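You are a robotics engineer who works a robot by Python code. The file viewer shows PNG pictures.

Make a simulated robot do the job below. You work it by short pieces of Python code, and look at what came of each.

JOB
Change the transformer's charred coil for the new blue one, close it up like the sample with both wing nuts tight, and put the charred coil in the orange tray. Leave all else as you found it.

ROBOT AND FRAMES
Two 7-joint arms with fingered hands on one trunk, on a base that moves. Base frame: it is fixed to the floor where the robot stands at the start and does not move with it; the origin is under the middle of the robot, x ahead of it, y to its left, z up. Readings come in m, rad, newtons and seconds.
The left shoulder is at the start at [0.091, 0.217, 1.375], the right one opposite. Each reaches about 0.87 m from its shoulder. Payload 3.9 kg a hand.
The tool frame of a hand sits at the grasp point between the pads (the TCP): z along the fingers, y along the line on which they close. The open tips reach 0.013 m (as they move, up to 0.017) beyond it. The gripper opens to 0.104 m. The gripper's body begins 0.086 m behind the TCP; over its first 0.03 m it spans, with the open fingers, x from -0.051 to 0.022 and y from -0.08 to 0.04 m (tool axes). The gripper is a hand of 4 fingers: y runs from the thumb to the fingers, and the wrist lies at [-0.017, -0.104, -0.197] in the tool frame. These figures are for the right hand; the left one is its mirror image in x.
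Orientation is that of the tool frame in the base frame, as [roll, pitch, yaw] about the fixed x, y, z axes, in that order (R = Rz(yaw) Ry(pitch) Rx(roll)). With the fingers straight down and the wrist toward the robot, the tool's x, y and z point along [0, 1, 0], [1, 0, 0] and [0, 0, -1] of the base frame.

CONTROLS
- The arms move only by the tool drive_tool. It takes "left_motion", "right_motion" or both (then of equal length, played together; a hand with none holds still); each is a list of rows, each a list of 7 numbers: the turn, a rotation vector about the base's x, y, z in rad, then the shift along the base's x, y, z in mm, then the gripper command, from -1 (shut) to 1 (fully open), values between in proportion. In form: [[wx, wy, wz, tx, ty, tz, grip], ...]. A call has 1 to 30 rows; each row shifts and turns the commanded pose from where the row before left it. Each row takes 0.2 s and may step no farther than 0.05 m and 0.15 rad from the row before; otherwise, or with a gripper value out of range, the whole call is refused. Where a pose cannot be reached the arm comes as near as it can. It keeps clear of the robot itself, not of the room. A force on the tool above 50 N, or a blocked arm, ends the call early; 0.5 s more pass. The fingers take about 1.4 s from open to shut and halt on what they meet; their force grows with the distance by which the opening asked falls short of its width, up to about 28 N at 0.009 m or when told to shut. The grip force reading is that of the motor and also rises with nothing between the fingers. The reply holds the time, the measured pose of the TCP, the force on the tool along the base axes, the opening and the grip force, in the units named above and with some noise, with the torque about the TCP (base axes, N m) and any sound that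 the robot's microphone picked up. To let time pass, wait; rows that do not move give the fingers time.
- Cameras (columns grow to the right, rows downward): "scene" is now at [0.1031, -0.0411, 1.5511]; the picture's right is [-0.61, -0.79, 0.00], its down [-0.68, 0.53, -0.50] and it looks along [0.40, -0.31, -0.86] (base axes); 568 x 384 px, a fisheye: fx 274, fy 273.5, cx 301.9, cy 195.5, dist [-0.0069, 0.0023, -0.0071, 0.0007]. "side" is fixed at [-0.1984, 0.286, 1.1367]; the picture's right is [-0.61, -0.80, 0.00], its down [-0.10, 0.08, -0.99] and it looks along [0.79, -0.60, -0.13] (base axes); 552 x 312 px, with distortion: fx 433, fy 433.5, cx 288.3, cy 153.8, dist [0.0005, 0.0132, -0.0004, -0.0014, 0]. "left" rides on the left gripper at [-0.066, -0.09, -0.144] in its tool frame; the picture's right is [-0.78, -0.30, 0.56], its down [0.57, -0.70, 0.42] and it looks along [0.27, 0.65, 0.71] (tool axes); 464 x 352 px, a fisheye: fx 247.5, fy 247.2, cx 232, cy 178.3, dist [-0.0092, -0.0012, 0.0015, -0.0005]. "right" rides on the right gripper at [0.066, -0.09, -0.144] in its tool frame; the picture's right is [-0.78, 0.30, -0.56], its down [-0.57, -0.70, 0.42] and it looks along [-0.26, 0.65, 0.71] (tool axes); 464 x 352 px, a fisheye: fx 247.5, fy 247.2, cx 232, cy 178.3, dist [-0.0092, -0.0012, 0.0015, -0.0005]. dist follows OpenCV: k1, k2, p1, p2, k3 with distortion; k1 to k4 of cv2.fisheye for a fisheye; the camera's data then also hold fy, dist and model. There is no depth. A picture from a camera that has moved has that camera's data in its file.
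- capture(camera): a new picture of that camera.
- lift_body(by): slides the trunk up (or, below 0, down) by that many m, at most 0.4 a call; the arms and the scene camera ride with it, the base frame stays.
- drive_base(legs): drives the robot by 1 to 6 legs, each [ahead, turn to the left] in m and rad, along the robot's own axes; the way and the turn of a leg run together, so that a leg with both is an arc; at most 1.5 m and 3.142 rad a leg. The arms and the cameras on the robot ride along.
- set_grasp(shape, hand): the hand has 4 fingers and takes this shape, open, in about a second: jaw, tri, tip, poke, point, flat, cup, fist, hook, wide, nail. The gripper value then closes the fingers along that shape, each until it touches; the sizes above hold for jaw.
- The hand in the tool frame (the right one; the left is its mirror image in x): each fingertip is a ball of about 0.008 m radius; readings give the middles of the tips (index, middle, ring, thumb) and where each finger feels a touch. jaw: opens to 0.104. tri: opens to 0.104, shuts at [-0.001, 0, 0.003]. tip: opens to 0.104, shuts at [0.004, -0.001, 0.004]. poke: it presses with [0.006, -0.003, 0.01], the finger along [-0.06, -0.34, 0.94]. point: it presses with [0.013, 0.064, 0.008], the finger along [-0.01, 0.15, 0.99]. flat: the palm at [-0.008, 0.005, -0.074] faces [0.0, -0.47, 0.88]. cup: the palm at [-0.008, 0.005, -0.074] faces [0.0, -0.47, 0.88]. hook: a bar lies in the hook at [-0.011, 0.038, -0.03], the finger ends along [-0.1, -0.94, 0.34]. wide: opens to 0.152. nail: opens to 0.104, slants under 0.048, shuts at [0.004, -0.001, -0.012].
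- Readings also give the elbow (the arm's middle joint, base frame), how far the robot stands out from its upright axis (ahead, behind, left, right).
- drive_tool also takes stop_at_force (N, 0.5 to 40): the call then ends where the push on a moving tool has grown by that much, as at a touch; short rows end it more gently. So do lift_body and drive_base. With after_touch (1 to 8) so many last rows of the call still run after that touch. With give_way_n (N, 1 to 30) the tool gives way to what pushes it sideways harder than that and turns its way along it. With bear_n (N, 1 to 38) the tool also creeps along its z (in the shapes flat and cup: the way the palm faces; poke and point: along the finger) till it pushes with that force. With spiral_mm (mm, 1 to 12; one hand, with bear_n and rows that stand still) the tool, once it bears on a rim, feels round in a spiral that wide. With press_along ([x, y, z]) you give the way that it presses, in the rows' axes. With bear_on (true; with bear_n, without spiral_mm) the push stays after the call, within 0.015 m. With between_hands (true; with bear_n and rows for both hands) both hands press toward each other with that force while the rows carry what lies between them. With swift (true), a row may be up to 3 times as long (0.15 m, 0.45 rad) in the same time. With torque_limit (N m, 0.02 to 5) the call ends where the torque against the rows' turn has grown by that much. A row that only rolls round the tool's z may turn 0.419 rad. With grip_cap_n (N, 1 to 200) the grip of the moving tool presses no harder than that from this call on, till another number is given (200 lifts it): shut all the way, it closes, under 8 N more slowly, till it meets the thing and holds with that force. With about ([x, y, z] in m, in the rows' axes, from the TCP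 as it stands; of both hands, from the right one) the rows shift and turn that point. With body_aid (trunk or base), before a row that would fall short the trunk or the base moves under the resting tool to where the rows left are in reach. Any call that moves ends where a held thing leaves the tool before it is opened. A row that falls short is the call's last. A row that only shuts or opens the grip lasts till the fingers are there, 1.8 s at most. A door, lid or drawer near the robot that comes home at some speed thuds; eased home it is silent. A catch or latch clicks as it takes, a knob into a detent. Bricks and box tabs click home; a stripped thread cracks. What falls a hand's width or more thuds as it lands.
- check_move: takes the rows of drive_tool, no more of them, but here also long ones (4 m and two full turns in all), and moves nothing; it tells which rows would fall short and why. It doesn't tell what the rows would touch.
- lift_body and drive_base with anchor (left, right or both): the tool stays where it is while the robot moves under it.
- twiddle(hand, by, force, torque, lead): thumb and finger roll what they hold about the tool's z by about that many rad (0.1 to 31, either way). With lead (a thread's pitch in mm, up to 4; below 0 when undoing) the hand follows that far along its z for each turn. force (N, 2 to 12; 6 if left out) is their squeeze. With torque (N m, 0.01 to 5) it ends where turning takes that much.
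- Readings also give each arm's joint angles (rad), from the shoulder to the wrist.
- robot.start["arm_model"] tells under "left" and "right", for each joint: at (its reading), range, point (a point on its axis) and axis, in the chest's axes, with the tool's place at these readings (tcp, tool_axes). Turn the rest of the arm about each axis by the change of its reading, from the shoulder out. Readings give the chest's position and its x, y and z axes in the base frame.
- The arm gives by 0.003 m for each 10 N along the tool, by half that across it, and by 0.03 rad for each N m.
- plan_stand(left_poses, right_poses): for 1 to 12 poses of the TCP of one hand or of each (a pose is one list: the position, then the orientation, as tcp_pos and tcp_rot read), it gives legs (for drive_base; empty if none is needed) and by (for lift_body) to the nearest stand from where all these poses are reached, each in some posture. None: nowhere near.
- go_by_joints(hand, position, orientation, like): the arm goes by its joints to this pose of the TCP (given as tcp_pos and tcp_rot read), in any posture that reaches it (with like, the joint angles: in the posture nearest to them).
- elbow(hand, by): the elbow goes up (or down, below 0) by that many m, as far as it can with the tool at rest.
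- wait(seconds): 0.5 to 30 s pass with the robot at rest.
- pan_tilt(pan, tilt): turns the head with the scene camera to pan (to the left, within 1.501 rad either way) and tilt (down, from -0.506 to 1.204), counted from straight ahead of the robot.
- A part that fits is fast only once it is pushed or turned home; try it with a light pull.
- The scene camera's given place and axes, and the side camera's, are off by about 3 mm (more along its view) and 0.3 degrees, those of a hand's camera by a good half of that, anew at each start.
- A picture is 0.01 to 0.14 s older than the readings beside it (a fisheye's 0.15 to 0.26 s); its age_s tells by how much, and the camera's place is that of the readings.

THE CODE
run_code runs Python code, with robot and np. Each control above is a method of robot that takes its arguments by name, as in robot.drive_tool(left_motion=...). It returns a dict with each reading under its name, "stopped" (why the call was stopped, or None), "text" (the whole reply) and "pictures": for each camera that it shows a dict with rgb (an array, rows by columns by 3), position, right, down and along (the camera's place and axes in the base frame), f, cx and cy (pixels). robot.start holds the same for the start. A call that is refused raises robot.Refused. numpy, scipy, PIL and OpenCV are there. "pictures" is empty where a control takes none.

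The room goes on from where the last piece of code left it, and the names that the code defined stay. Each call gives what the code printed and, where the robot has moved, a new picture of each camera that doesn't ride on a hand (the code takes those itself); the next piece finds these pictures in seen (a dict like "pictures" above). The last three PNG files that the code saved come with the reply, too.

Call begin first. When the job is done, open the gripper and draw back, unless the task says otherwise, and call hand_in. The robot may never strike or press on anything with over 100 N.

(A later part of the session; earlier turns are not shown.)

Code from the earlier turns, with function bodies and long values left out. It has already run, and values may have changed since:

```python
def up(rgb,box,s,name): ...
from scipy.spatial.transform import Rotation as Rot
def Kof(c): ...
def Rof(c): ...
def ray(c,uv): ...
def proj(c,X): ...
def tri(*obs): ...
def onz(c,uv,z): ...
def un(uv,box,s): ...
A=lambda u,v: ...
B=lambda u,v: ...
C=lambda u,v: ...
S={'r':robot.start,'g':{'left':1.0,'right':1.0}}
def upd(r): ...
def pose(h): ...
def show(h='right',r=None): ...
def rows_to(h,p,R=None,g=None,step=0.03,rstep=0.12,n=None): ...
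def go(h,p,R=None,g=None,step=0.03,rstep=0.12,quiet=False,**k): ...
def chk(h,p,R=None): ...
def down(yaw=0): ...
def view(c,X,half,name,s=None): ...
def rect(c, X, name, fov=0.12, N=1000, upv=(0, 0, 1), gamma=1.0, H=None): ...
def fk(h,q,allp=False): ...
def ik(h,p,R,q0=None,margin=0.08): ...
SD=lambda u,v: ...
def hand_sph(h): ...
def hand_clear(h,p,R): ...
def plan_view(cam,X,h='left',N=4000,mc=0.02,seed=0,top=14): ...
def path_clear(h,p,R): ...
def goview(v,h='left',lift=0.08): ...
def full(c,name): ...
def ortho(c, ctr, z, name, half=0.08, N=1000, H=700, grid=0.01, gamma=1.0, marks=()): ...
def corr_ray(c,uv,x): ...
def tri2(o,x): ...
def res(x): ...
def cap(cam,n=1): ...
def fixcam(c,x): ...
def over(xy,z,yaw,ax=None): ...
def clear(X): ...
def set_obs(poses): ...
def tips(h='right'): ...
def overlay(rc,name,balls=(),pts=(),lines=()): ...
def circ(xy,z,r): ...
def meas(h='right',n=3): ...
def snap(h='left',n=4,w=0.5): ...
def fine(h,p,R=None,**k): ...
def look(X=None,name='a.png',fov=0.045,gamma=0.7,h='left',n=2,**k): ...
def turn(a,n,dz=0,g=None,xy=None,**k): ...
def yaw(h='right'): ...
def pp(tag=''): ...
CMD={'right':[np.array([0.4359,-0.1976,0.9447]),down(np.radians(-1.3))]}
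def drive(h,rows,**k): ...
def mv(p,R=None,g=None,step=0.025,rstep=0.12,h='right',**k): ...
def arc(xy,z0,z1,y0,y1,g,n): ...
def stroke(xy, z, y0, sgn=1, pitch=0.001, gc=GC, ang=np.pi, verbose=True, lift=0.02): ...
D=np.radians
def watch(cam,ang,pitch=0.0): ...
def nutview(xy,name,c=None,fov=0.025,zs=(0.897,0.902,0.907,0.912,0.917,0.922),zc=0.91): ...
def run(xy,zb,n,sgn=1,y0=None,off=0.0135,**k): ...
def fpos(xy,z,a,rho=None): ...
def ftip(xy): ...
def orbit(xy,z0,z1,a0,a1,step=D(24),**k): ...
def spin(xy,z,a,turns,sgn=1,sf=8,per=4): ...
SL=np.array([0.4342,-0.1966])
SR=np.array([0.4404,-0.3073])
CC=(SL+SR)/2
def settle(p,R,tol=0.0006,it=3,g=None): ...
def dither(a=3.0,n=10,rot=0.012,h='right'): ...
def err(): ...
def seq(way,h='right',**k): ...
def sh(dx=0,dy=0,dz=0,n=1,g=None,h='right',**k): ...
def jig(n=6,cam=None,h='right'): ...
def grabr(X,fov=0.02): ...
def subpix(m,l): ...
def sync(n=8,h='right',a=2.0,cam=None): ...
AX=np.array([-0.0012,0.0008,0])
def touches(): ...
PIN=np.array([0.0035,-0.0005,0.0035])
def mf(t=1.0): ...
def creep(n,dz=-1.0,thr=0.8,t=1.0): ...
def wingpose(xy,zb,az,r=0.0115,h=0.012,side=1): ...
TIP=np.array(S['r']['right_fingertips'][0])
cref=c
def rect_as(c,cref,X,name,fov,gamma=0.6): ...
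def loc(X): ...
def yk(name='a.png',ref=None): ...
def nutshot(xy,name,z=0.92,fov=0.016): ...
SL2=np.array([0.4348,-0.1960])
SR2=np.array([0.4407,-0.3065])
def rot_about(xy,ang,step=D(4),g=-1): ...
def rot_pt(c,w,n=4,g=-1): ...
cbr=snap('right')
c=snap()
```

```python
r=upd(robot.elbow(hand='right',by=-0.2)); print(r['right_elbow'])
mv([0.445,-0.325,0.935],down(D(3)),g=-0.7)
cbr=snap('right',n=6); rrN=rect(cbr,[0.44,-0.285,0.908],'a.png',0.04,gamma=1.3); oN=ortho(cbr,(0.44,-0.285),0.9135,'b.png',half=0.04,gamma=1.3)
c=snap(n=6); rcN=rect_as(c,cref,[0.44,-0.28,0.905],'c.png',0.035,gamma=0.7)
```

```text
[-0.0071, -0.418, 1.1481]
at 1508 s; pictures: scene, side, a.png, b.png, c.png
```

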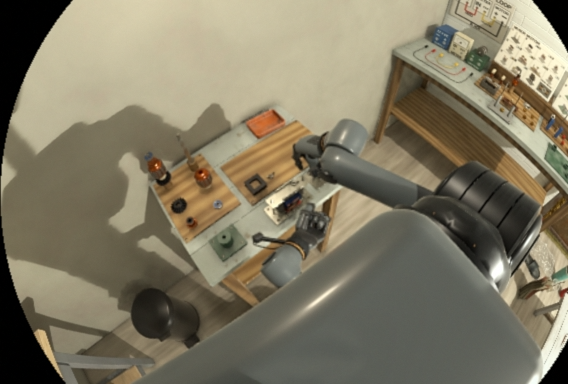

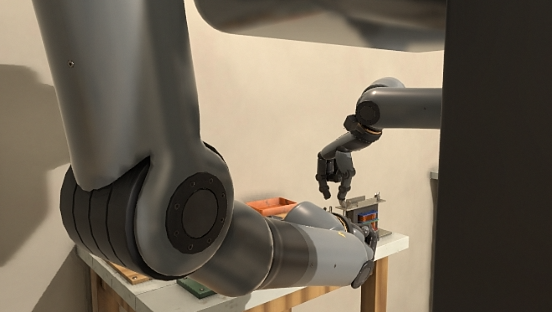

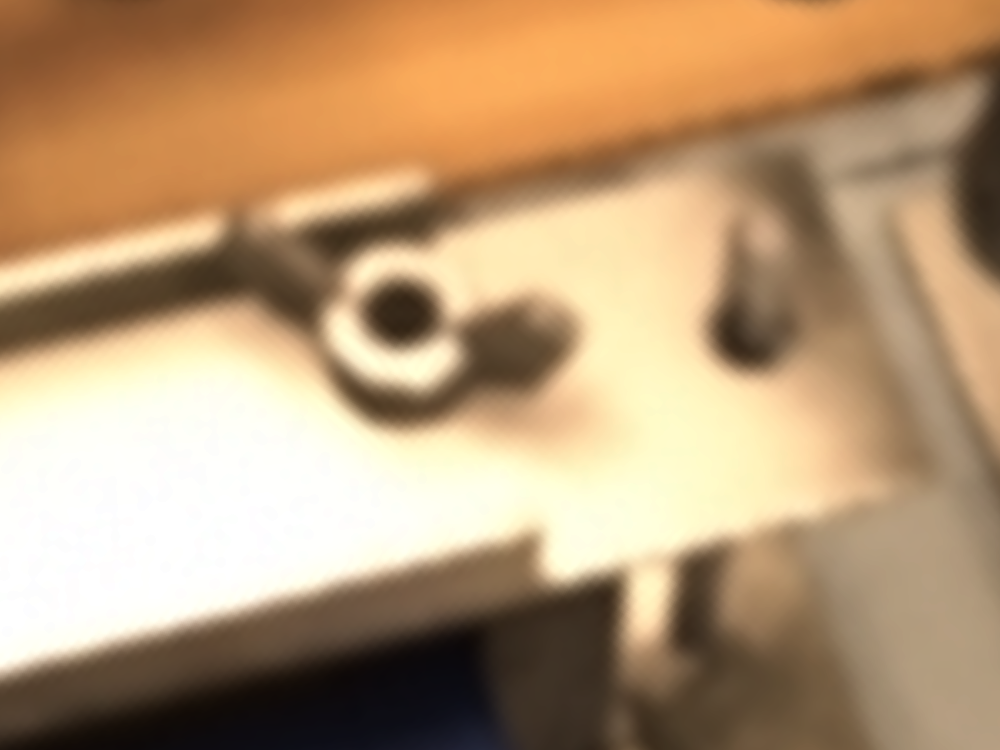

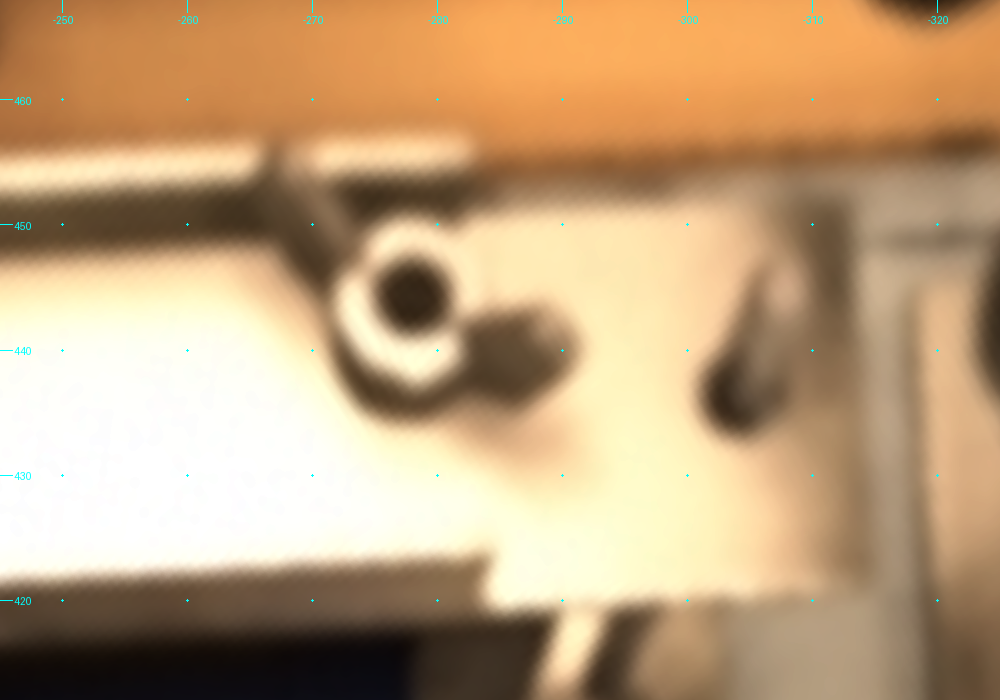

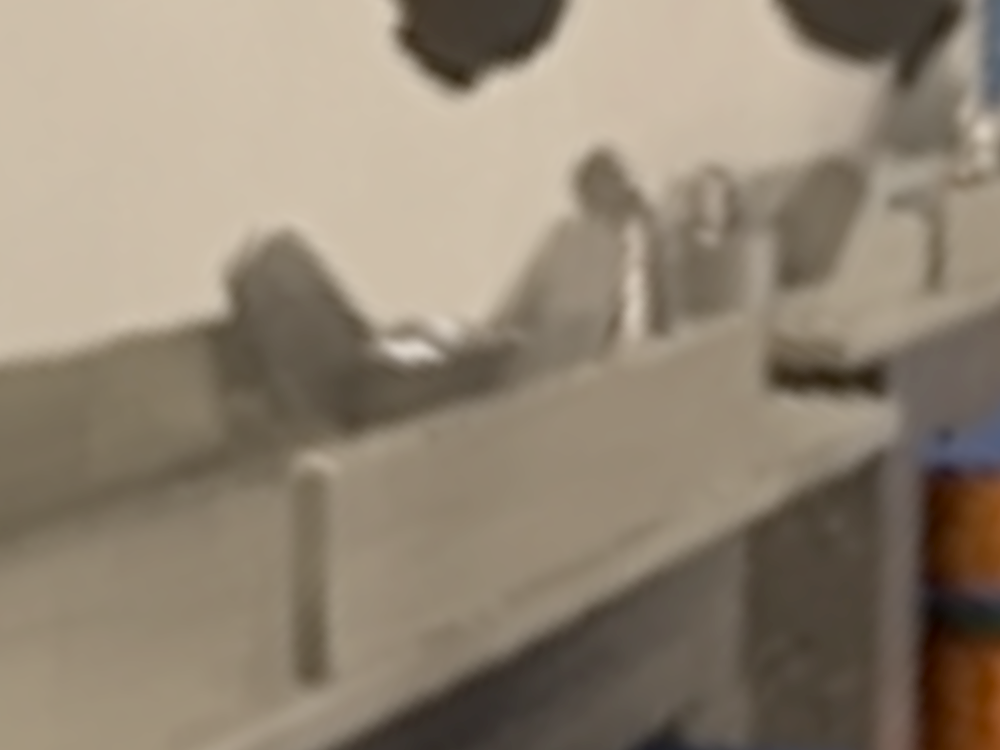

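```python
seq([(None,None,0.2,1)]); print(sync(10)); meas(n=4); TH=np.array(S['r']['right_fingertips'][3]); print(S['r']['right_fingertips'])
RT=down(D(3))
def th(x,y,z): return np.array([x,y,z])-RT.apply(TH),RT
mv(*th(0.423,-0.2935,0.93)); seq([(*th(0.423,-0.2935,0.9095),0.2,6)],stop_at_force=2.5); print(mf(0.6),tips()[3],touches())
def two(name1='a.png',name2='b.png'):
    cbr=snap('right',n=3); o=ortho(cbr,(0.44,-0.285),0.9135,name1,half=0.04,gamma=1.2)
    c=snap(n=3); rc=rect_as(c,cref,[0.44,-0.28,0.905],name2,0.035,gamma=0.7); return o,rc
two()
```

```text
(array([-0.02, -0.19,  0.2 ]), array([0.91, 0.85, 0.7 ]), array([0.3, 1.3, 8.3]))
[[ 0.0098  0.0381  0.0036]
 [-0.011  -0.0045 -0.046 ]
 [-0.03   -0.007  -0.0539]
 [-0.0011 -0.0409  0.003 ]]
[-0.26 -0.5  -0.03] [ 0.4245 -0.2939  0.9095] [None, None, None, array([ 0.0083, -0.0403,  0.0032])]
at 1528 s; pictures: scene, side, a.png, b.png
```

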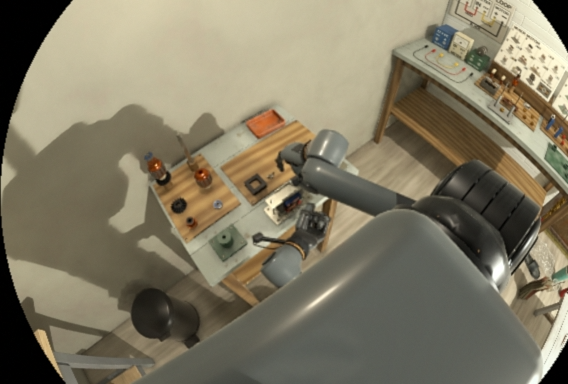

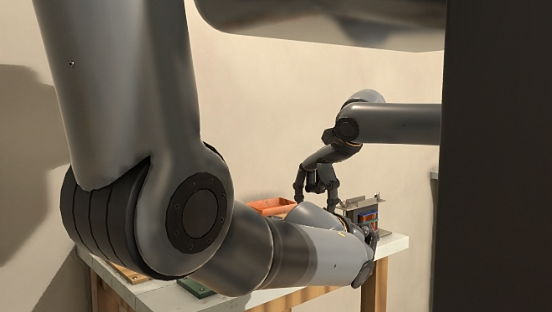

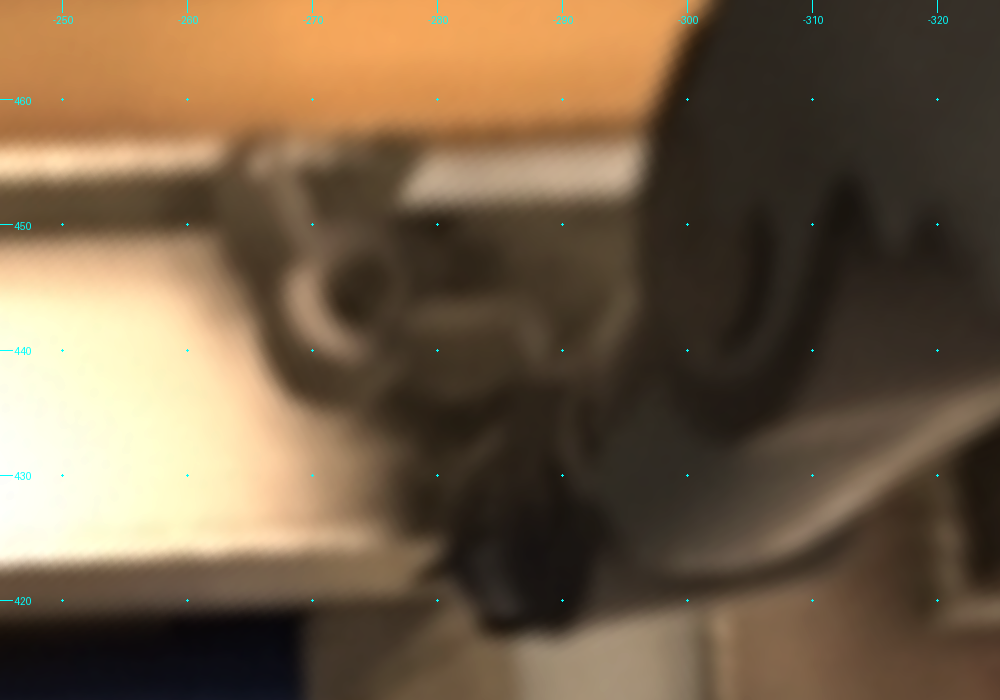

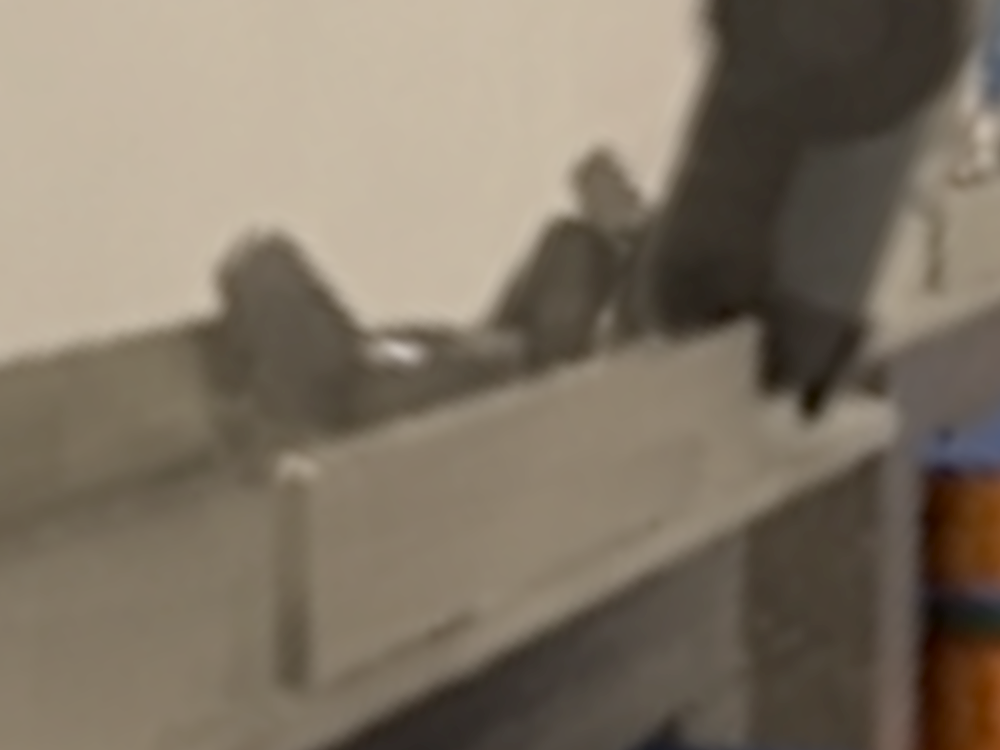

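```python
for i in range(3):
    sh(dx=2.5,dy=-0.2,n=2,stop_at_force=2.5); print(mf(0.6).round(1),tips()[3],touches()[3])
two()
```

```text
[-0.  -0.4  0.2] [ 0.4282 -0.292   0.9101] None
[ 0.  -0.1  0.2] [ 0.4297 -0.2932  0.9095] None
[ 0.3 -0.3 -0. ] [ 0.4329 -0.2936  0.9085] None
at 1536 s; pictures: scene, side, a.png, b.png
```

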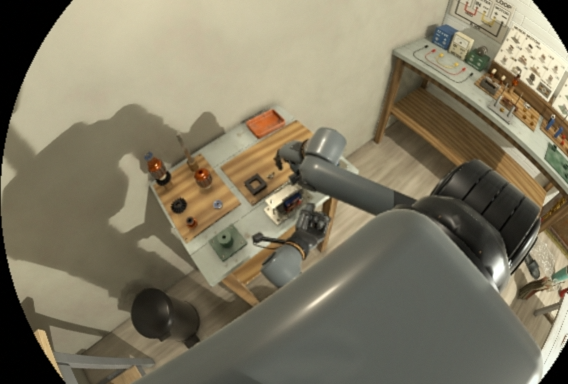

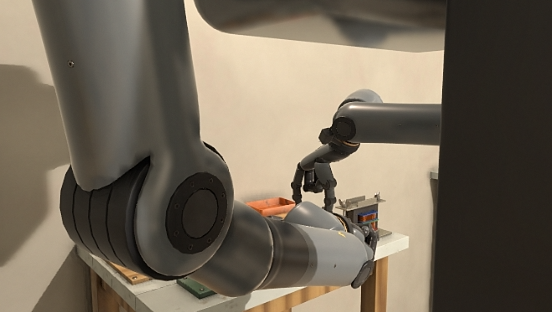

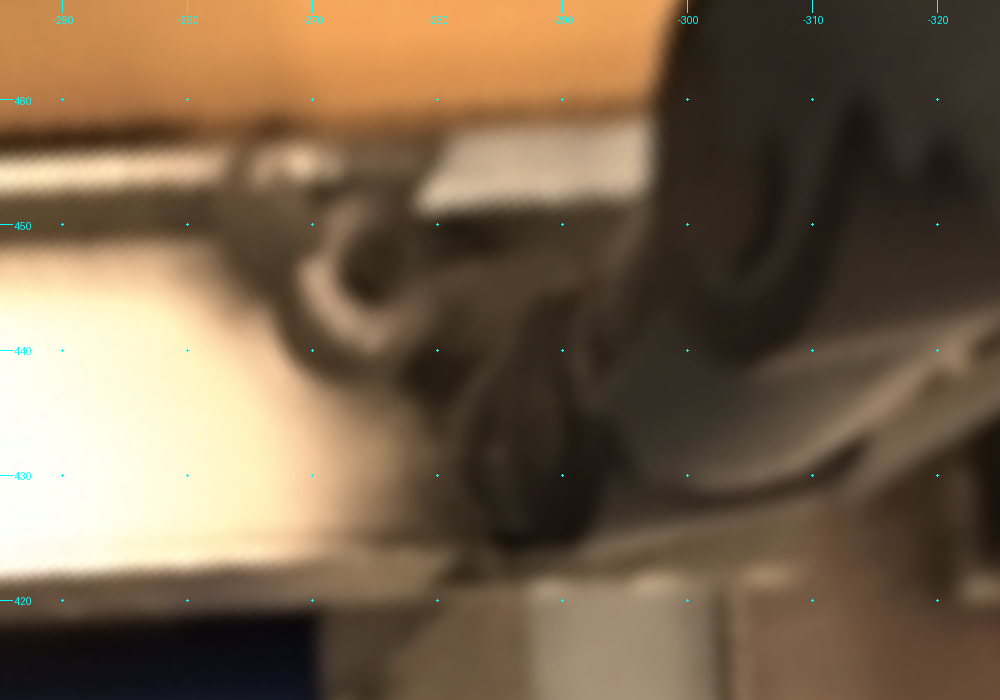

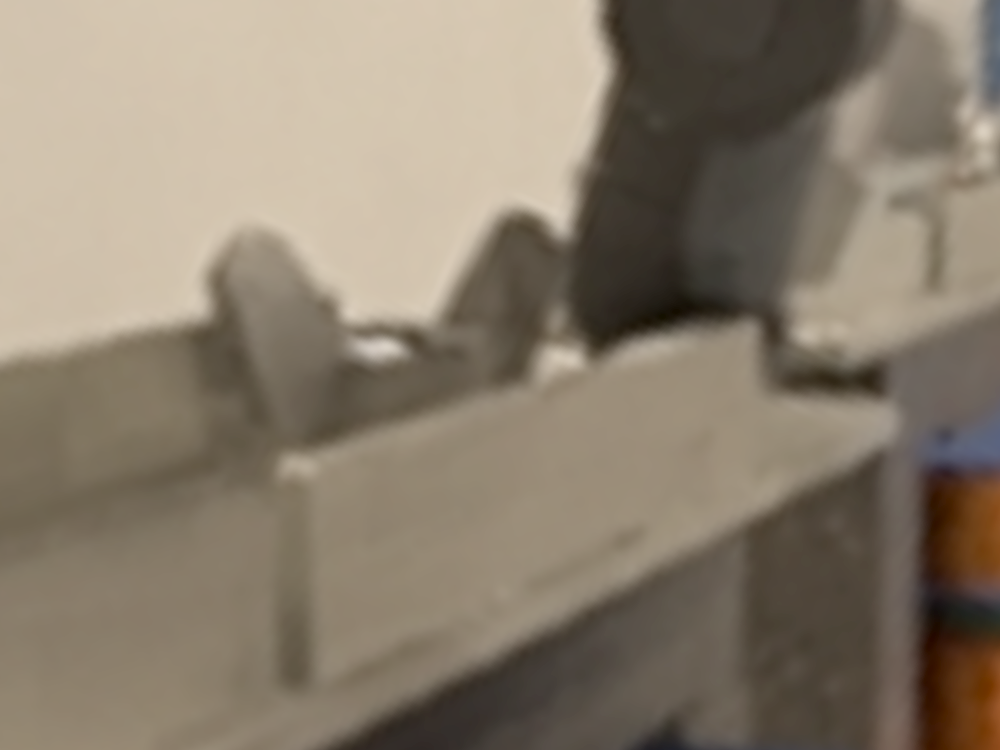

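```python
two()
print(tips())
```

```text
[[ 0.5094 -0.2796  0.9093]
 [ 0.4676 -0.3024  0.9587]
 [ 0.4661 -0.3215  0.9666]
 [ 0.4329 -0.2936  0.9085]]
at 1540 s; pictures: scene, side, a.png, b.png
```

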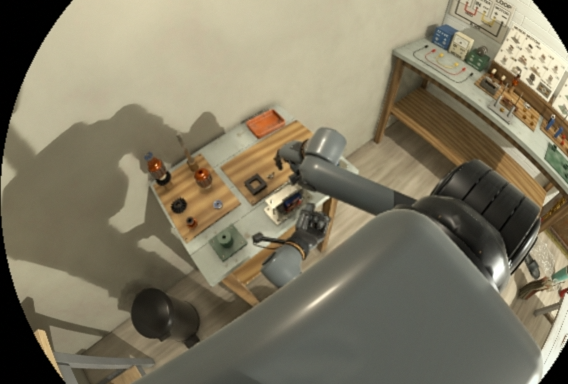

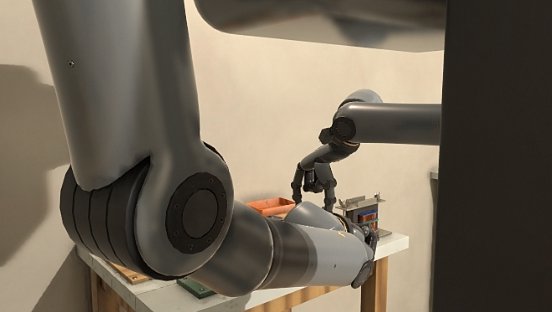

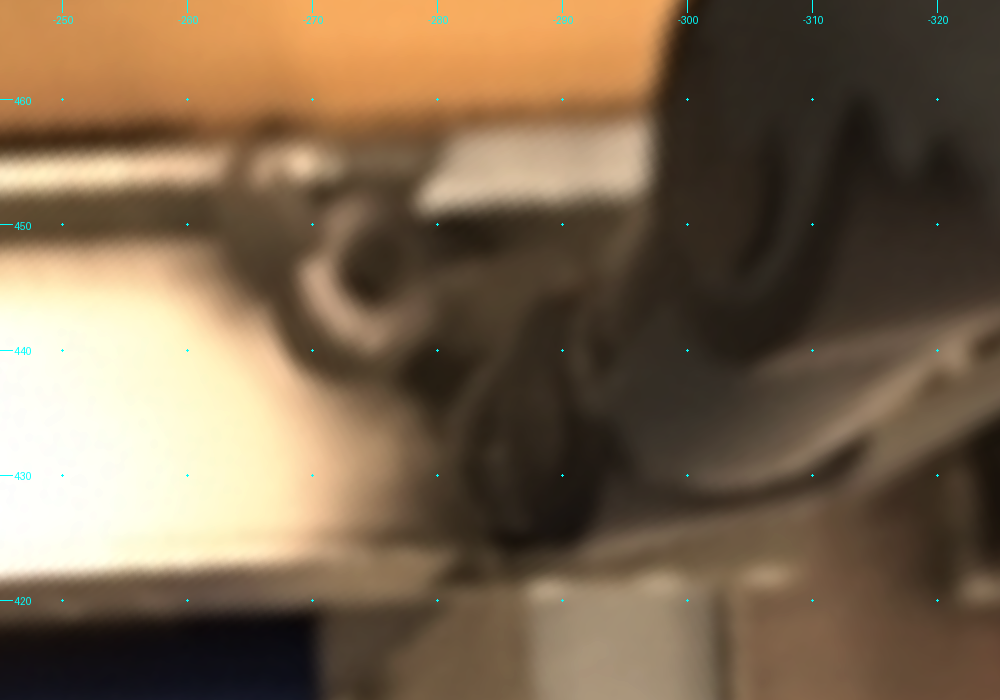

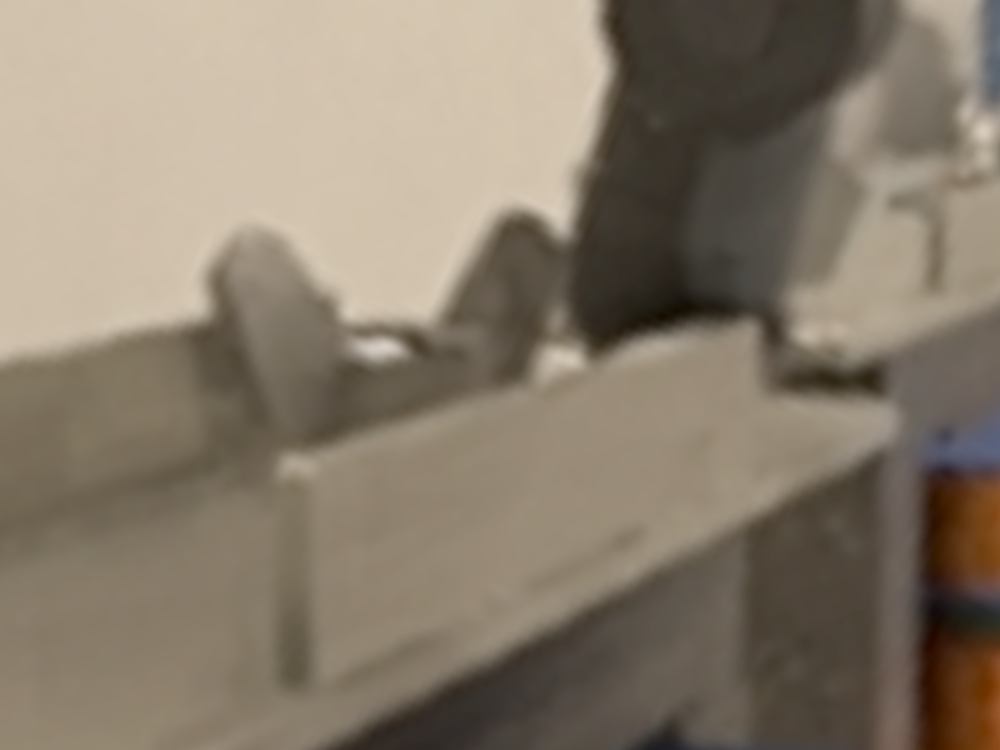

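```python
print(PIN,AX,TIP,CMD['right'][0],CMD['right'][1].as_euler('xyz'),S['g'])
print(S['r']['text'])
```

```text
[ 0.0035 -0.0005  0.0035] [-0.0012  0.0008  0.    ] [ 0.013   0.0615 -0.0014] [ 0.4713 -0.2908  0.9125] [-3.1415  0.0005  1.623 ] {'left': 1.0, 'right': 0.2}
time: 1540.4
left_tcp_pos: [0.3508, -0.2993, 0.9077]
left_tcp_rot: [-1.233, -0.203, -2.753]
left_contact_force: [0.2, 0.2, 0.0]
left_mean force: [0.04, 0.42, 0.13]
left_ft_torque: [0.0, 0.03, 0.01]
left_finger_gap: 0.0001
left_gripper_force: 0.0
left_shape: fist
left_fingertips: [[-0.0075, -0.0046, -0.0564], [0.0111, -0.0069, -0.0563], [0.0306, -0.0099, -0.0619], [-0.0211, 0.0163, -0.0173]]
left_joint angles: [0.058, -0.044, -1.22, 1.169, -0.386, 0.045, -2.51]
left_elbow: [0.1003, 0.1816, 1.064]
right_tcp_pos: [0.4718, -0.2913, 0.9127]
right_tcp_rot: [3.137, 0.002, 1.621]
right_contact_force: [0.2, 1.1, 0.8]
right_mean force: [0.0, -0.07, -0.11]
right_ft_torque: [-0.01, 0.07, -0.04]
right_finger_gap: 0.0635
right_gripper_force: 0.0
right_shape: tip
right_fingertips: [[0.0098, 0.0381, 0.0036], [-0.011, -0.0045, -0.046], [-0.03, -0.007, -0.0539], [-0.0003, -0.039, 0.004]]
right_joint angles: [-0.241, 0.656, -0.305, 2.051, 0.241, -0.979, 0.48]
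right_elbow: [0.026, -0.3905, 1.1155]
trunk travel left (down, up): [-0.803, 0.137]
robot x, y, heading: [0.0018, 0.0013, -0.003]
stands out: [0.529, 0.235, 0.283, 0.469]
chest position: [0.0001, -0.0, 1.3498]
chest axes: [[1.0, -0.0014, -0.0001], [0.0014, 1.0, 0.0001], [0.0001, -0.0001, 1.0]]
head pan, tilt: [-0.658, 1.042]
at 1540 s; pictures: none, as the robot has not moved
```

```python
sh(dx=-2,dy=-0.3)
sh(dz=25,n=4)
pp()
cbr=snap('right',n=4); cl=snap(n=4)
rR=rect(cbr,[0.445,-0.278,0.908],'a.png',0.03,gamma=1.0)
rL=rect(cl,[0.445,-0.278,0.908],'b.png',0.03,gamma=0.7)
print(cbr['position'],cl['position'])
o=ortho(cbr,(0.44,-0.285),0.9085,'c.png',half=0.04,gamma=1.2,marks=[SR2])
```

```text
[ 469.6 -290.5  937. ] yaw 2.9 tilt [ 5. -2.] F [0.3 0.2 0.3] Tz 0.02 gap 0.0635 gf 0.1 chest z 1.3498
[ 0.3762 -0.2294  1.0808] [ 0.3551 -0.1167  0.9329]
at 1547 s; pictures: scene, side, a.png, b.png, c.png
```

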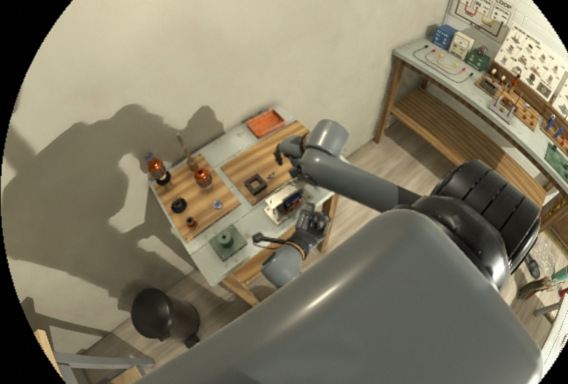

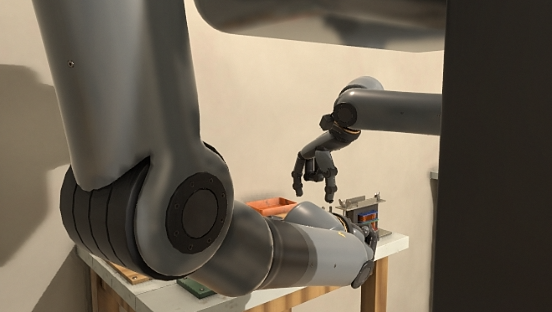

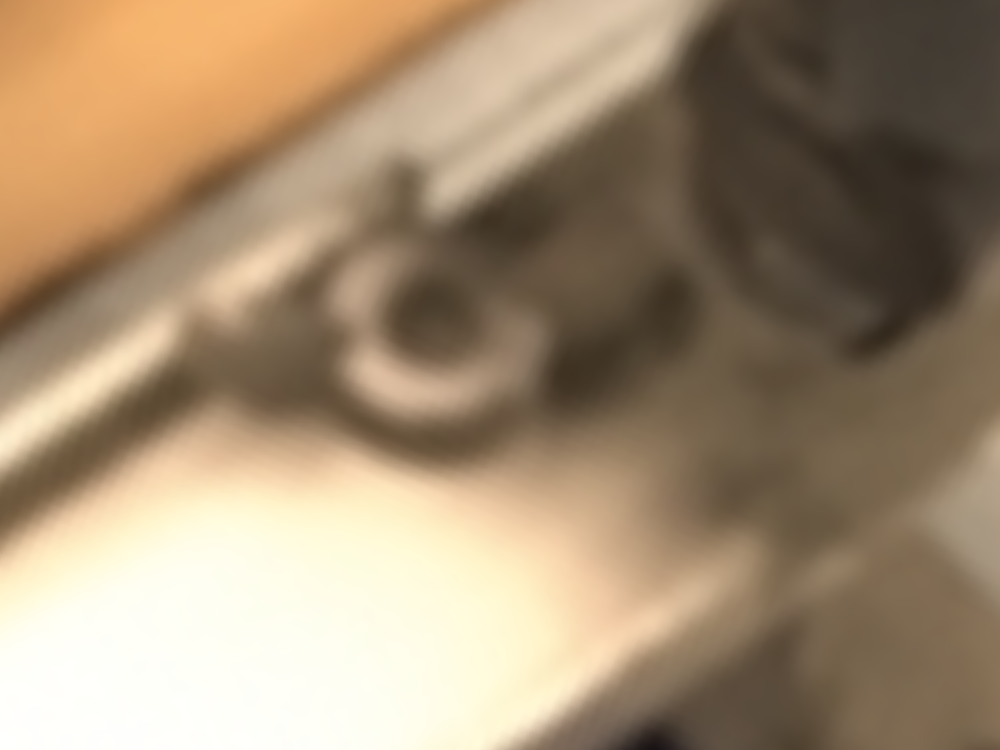

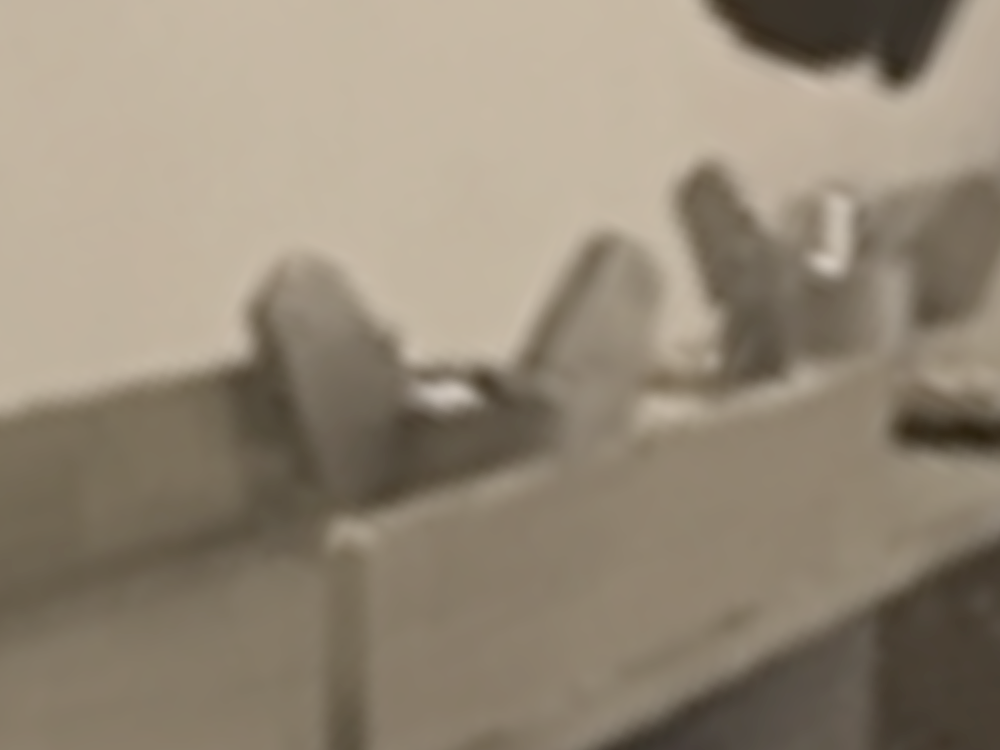

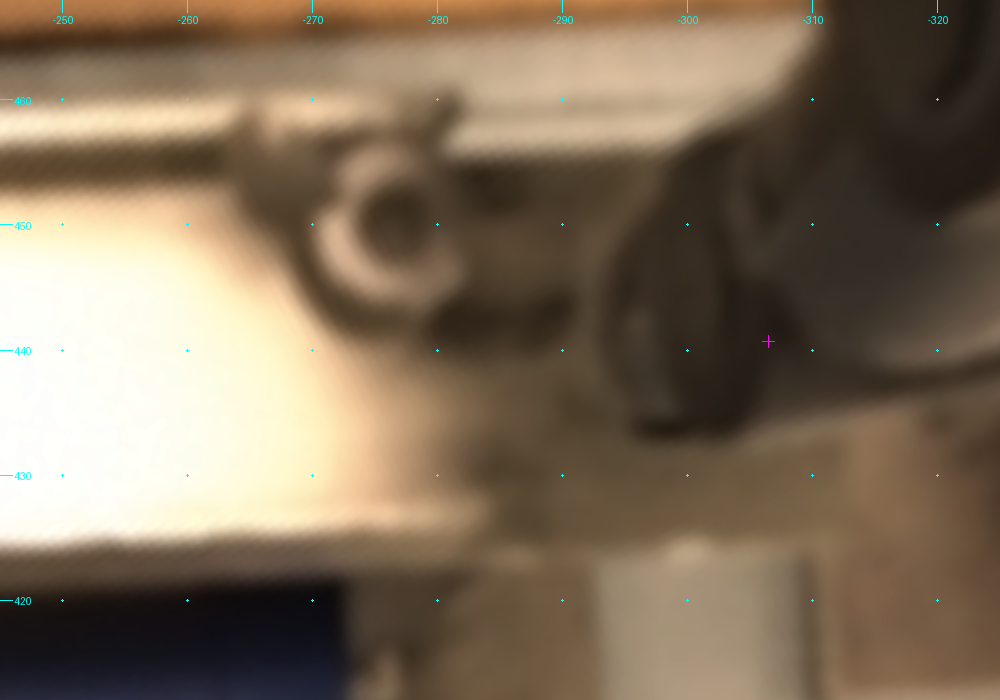

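```python
print(sync(6))
meas(); TH=np.array(S['r']['right_fingertips'][3]); print(TH)
mv(*th(0.4475,-0.2765,0.933),step=0.008)
mv(*th(0.4475,-0.2765,0.921),step=0.004)
c=snap(n=2); rect(c,[0.445,-0.278,0.912],'a.png',0.03,gamma=0.7)
ok=creep(7,-1.0,0.8)
c=snap(n=2); rect(c,[0.445,-0.278,0.912],'b.png',0.03,gamma=0.7)
print(ok,tips()[3],touches())
```

```text
(array([ 0.67, -0.35,  0.51]), array([0.39, 0.64, 0.72]), array([-1.3, -4.7, -2. ]))
[-0.0003 -0.039   0.004 ]
  cmd z 924.0 meas 925.0 [-0.06  0.09  0.19]
  cmd z 923.0 meas 923.4 [ 0.12  0.08 -0.16]
  cmd z 922.0 meas 921.2 [ 0.37  0.21 -0.14]
  cmd z 921.0 meas 920.5 [ 0.19  0.06 -0.14]
  cmd z 920.0 meas 920.4 [-0.04  0.02  0.02]
  cmd z 919.0 meas 918.5 [0.48 0.31 1.31]
True [ 0.4469 -0.2759  0.9157] [None, None, None, array([ 0.0012, -0.045 ,  0.0111])]
at 1570 s; pictures: scene, side, a.png, b.png
```

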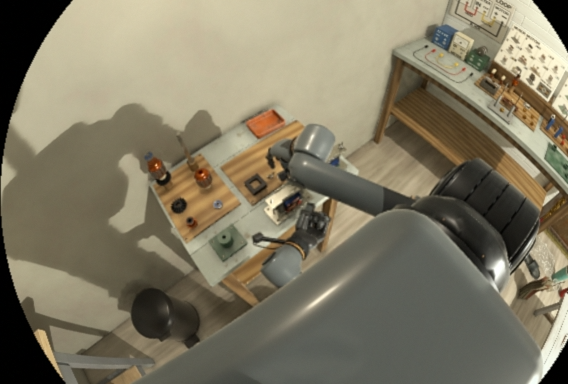

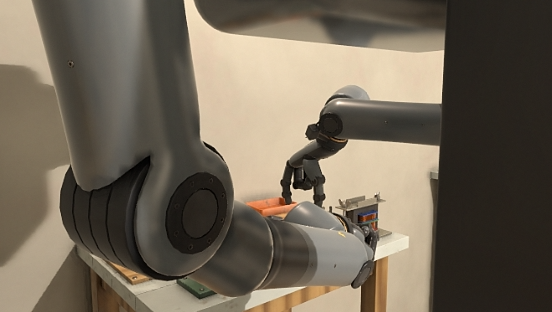

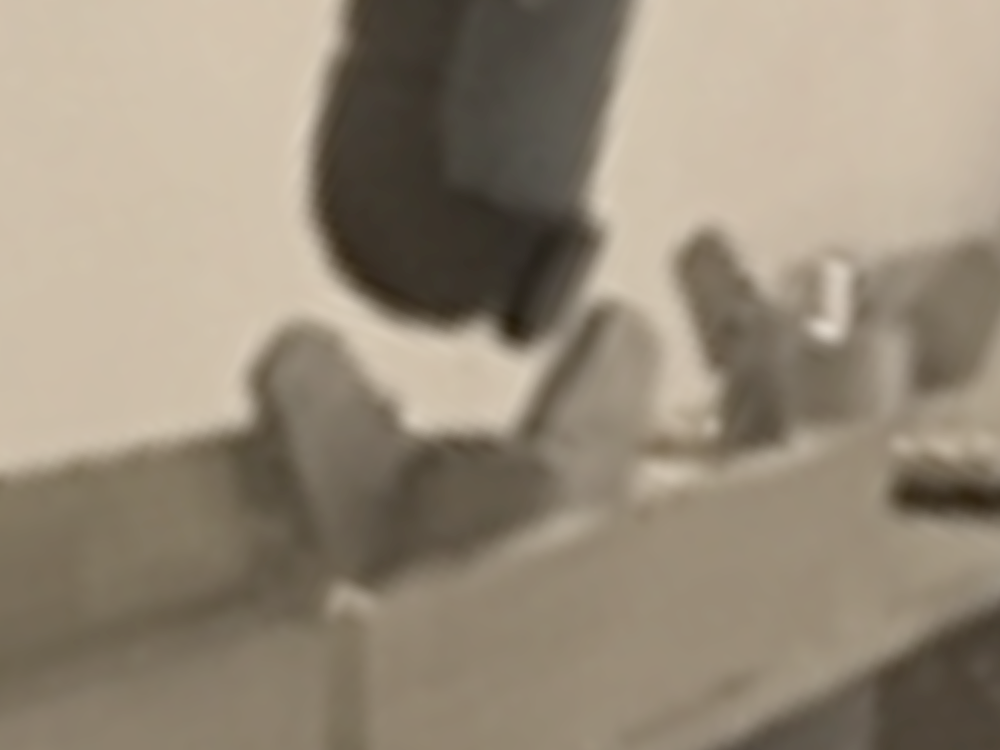

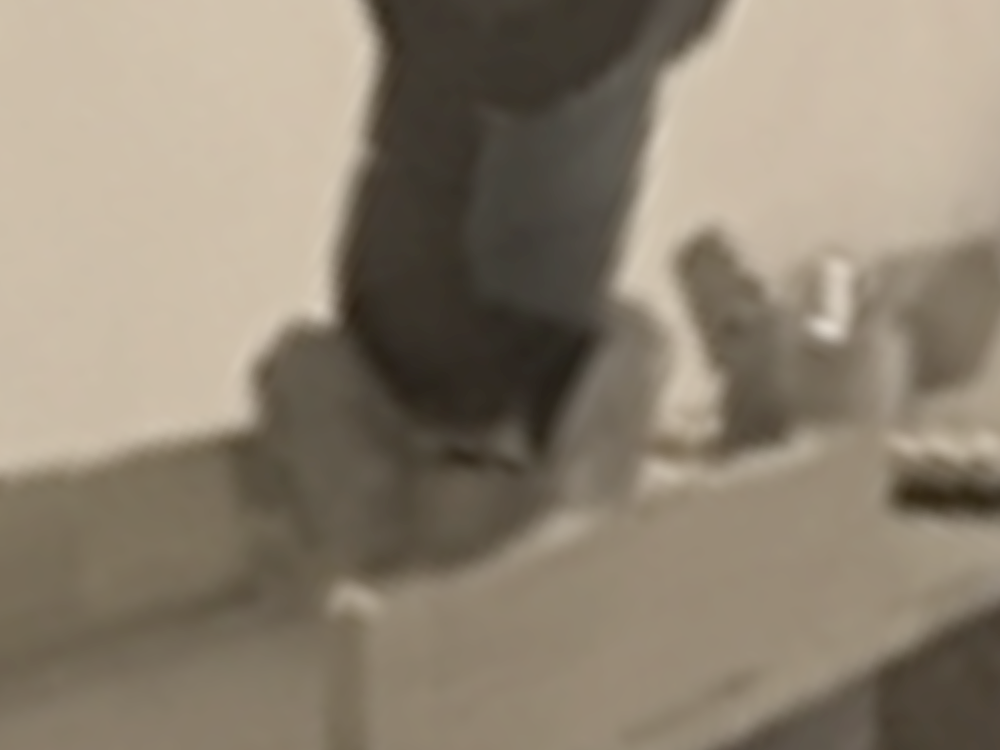

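```python
f0=mf(1.0)
for i in range(3):
    sh(dx=-0.5,dy=-2.0,n=2); print(mf(0.6).round(2),tips()[3],touches()[3])
c=snap(n=2); rect(c,[0.445,-0.278,0.912],'a.png',0.03,gamma=0.7)
cbr=snap('right',n=3); o=ortho(cbr,(0.44,-0.285),0.9085,'b.png',half=0.04,gamma=1.2,marks=[SR2])
```

```text
[-0.15  0.41  0.92] [ 0.4472 -0.2784  0.917 ] [ 0.0016 -0.0419  0.0125]
[0.44 0.08 0.73] [ 0.4474 -0.2799  0.9167] [ 0.0025 -0.0441  0.012 ]
[0.13 0.78 1.  ] [ 0.4437 -0.2821  0.9173] [ 0.0025 -0.0443  0.0122]
at 1579 s; pictures: scene, side, a.png, b.png
```

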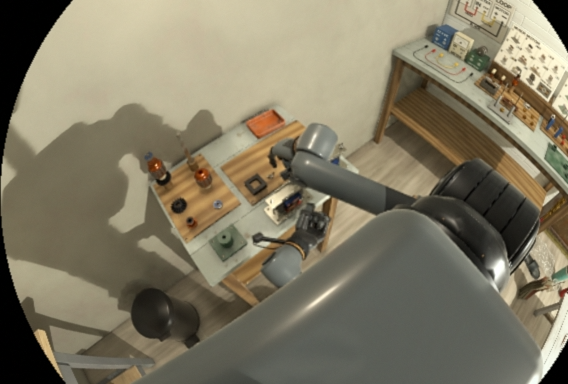

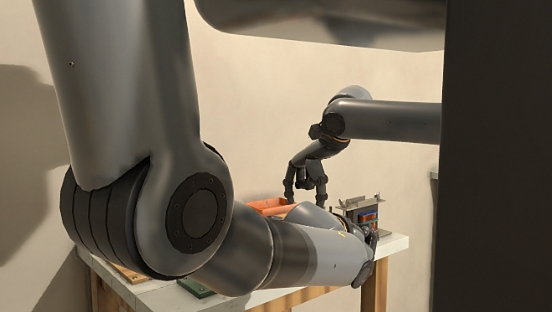

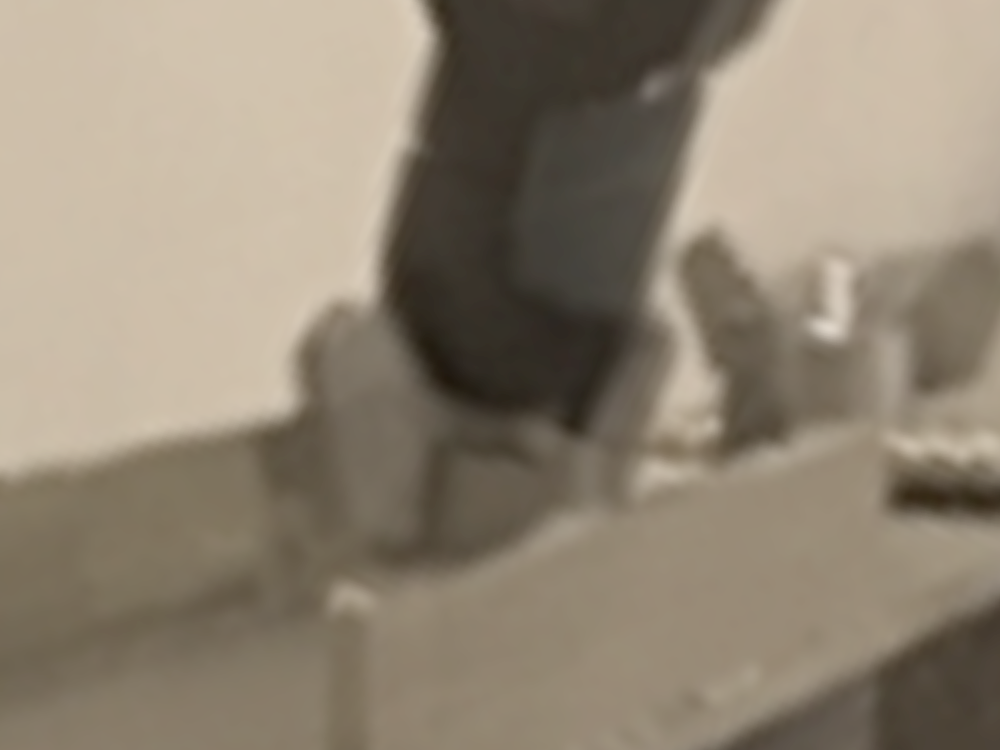

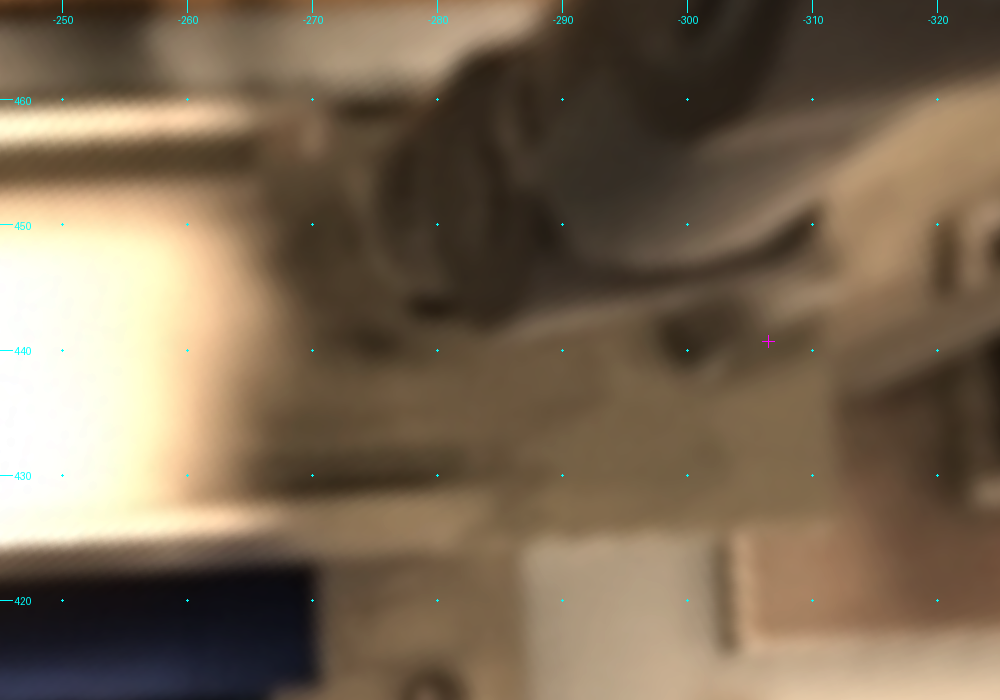

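```python
sh(dy=1.0,dx=0.3); sh(dz=3,n=3); sh(dz=12,n=3)
mv(*th(0.428,-0.305,0.94),step=0.01)
def three():
    cbr=snap('right',n=4); cl=snap(n=4)
    rL=rect_as(cl,cLref,[0.445,-0.278,0.912],'a.png',0.03,gamma=0.7)
    o=ortho(cbr,(0.44,-0.285),0.9085,'b.png',half=0.04,gamma=1.0,marks=[SR2])
    return rL,o
cLref=cl
rL,o=three()
```

```text
at 1588 s; pictures: scene, side, a.png, b.png
```

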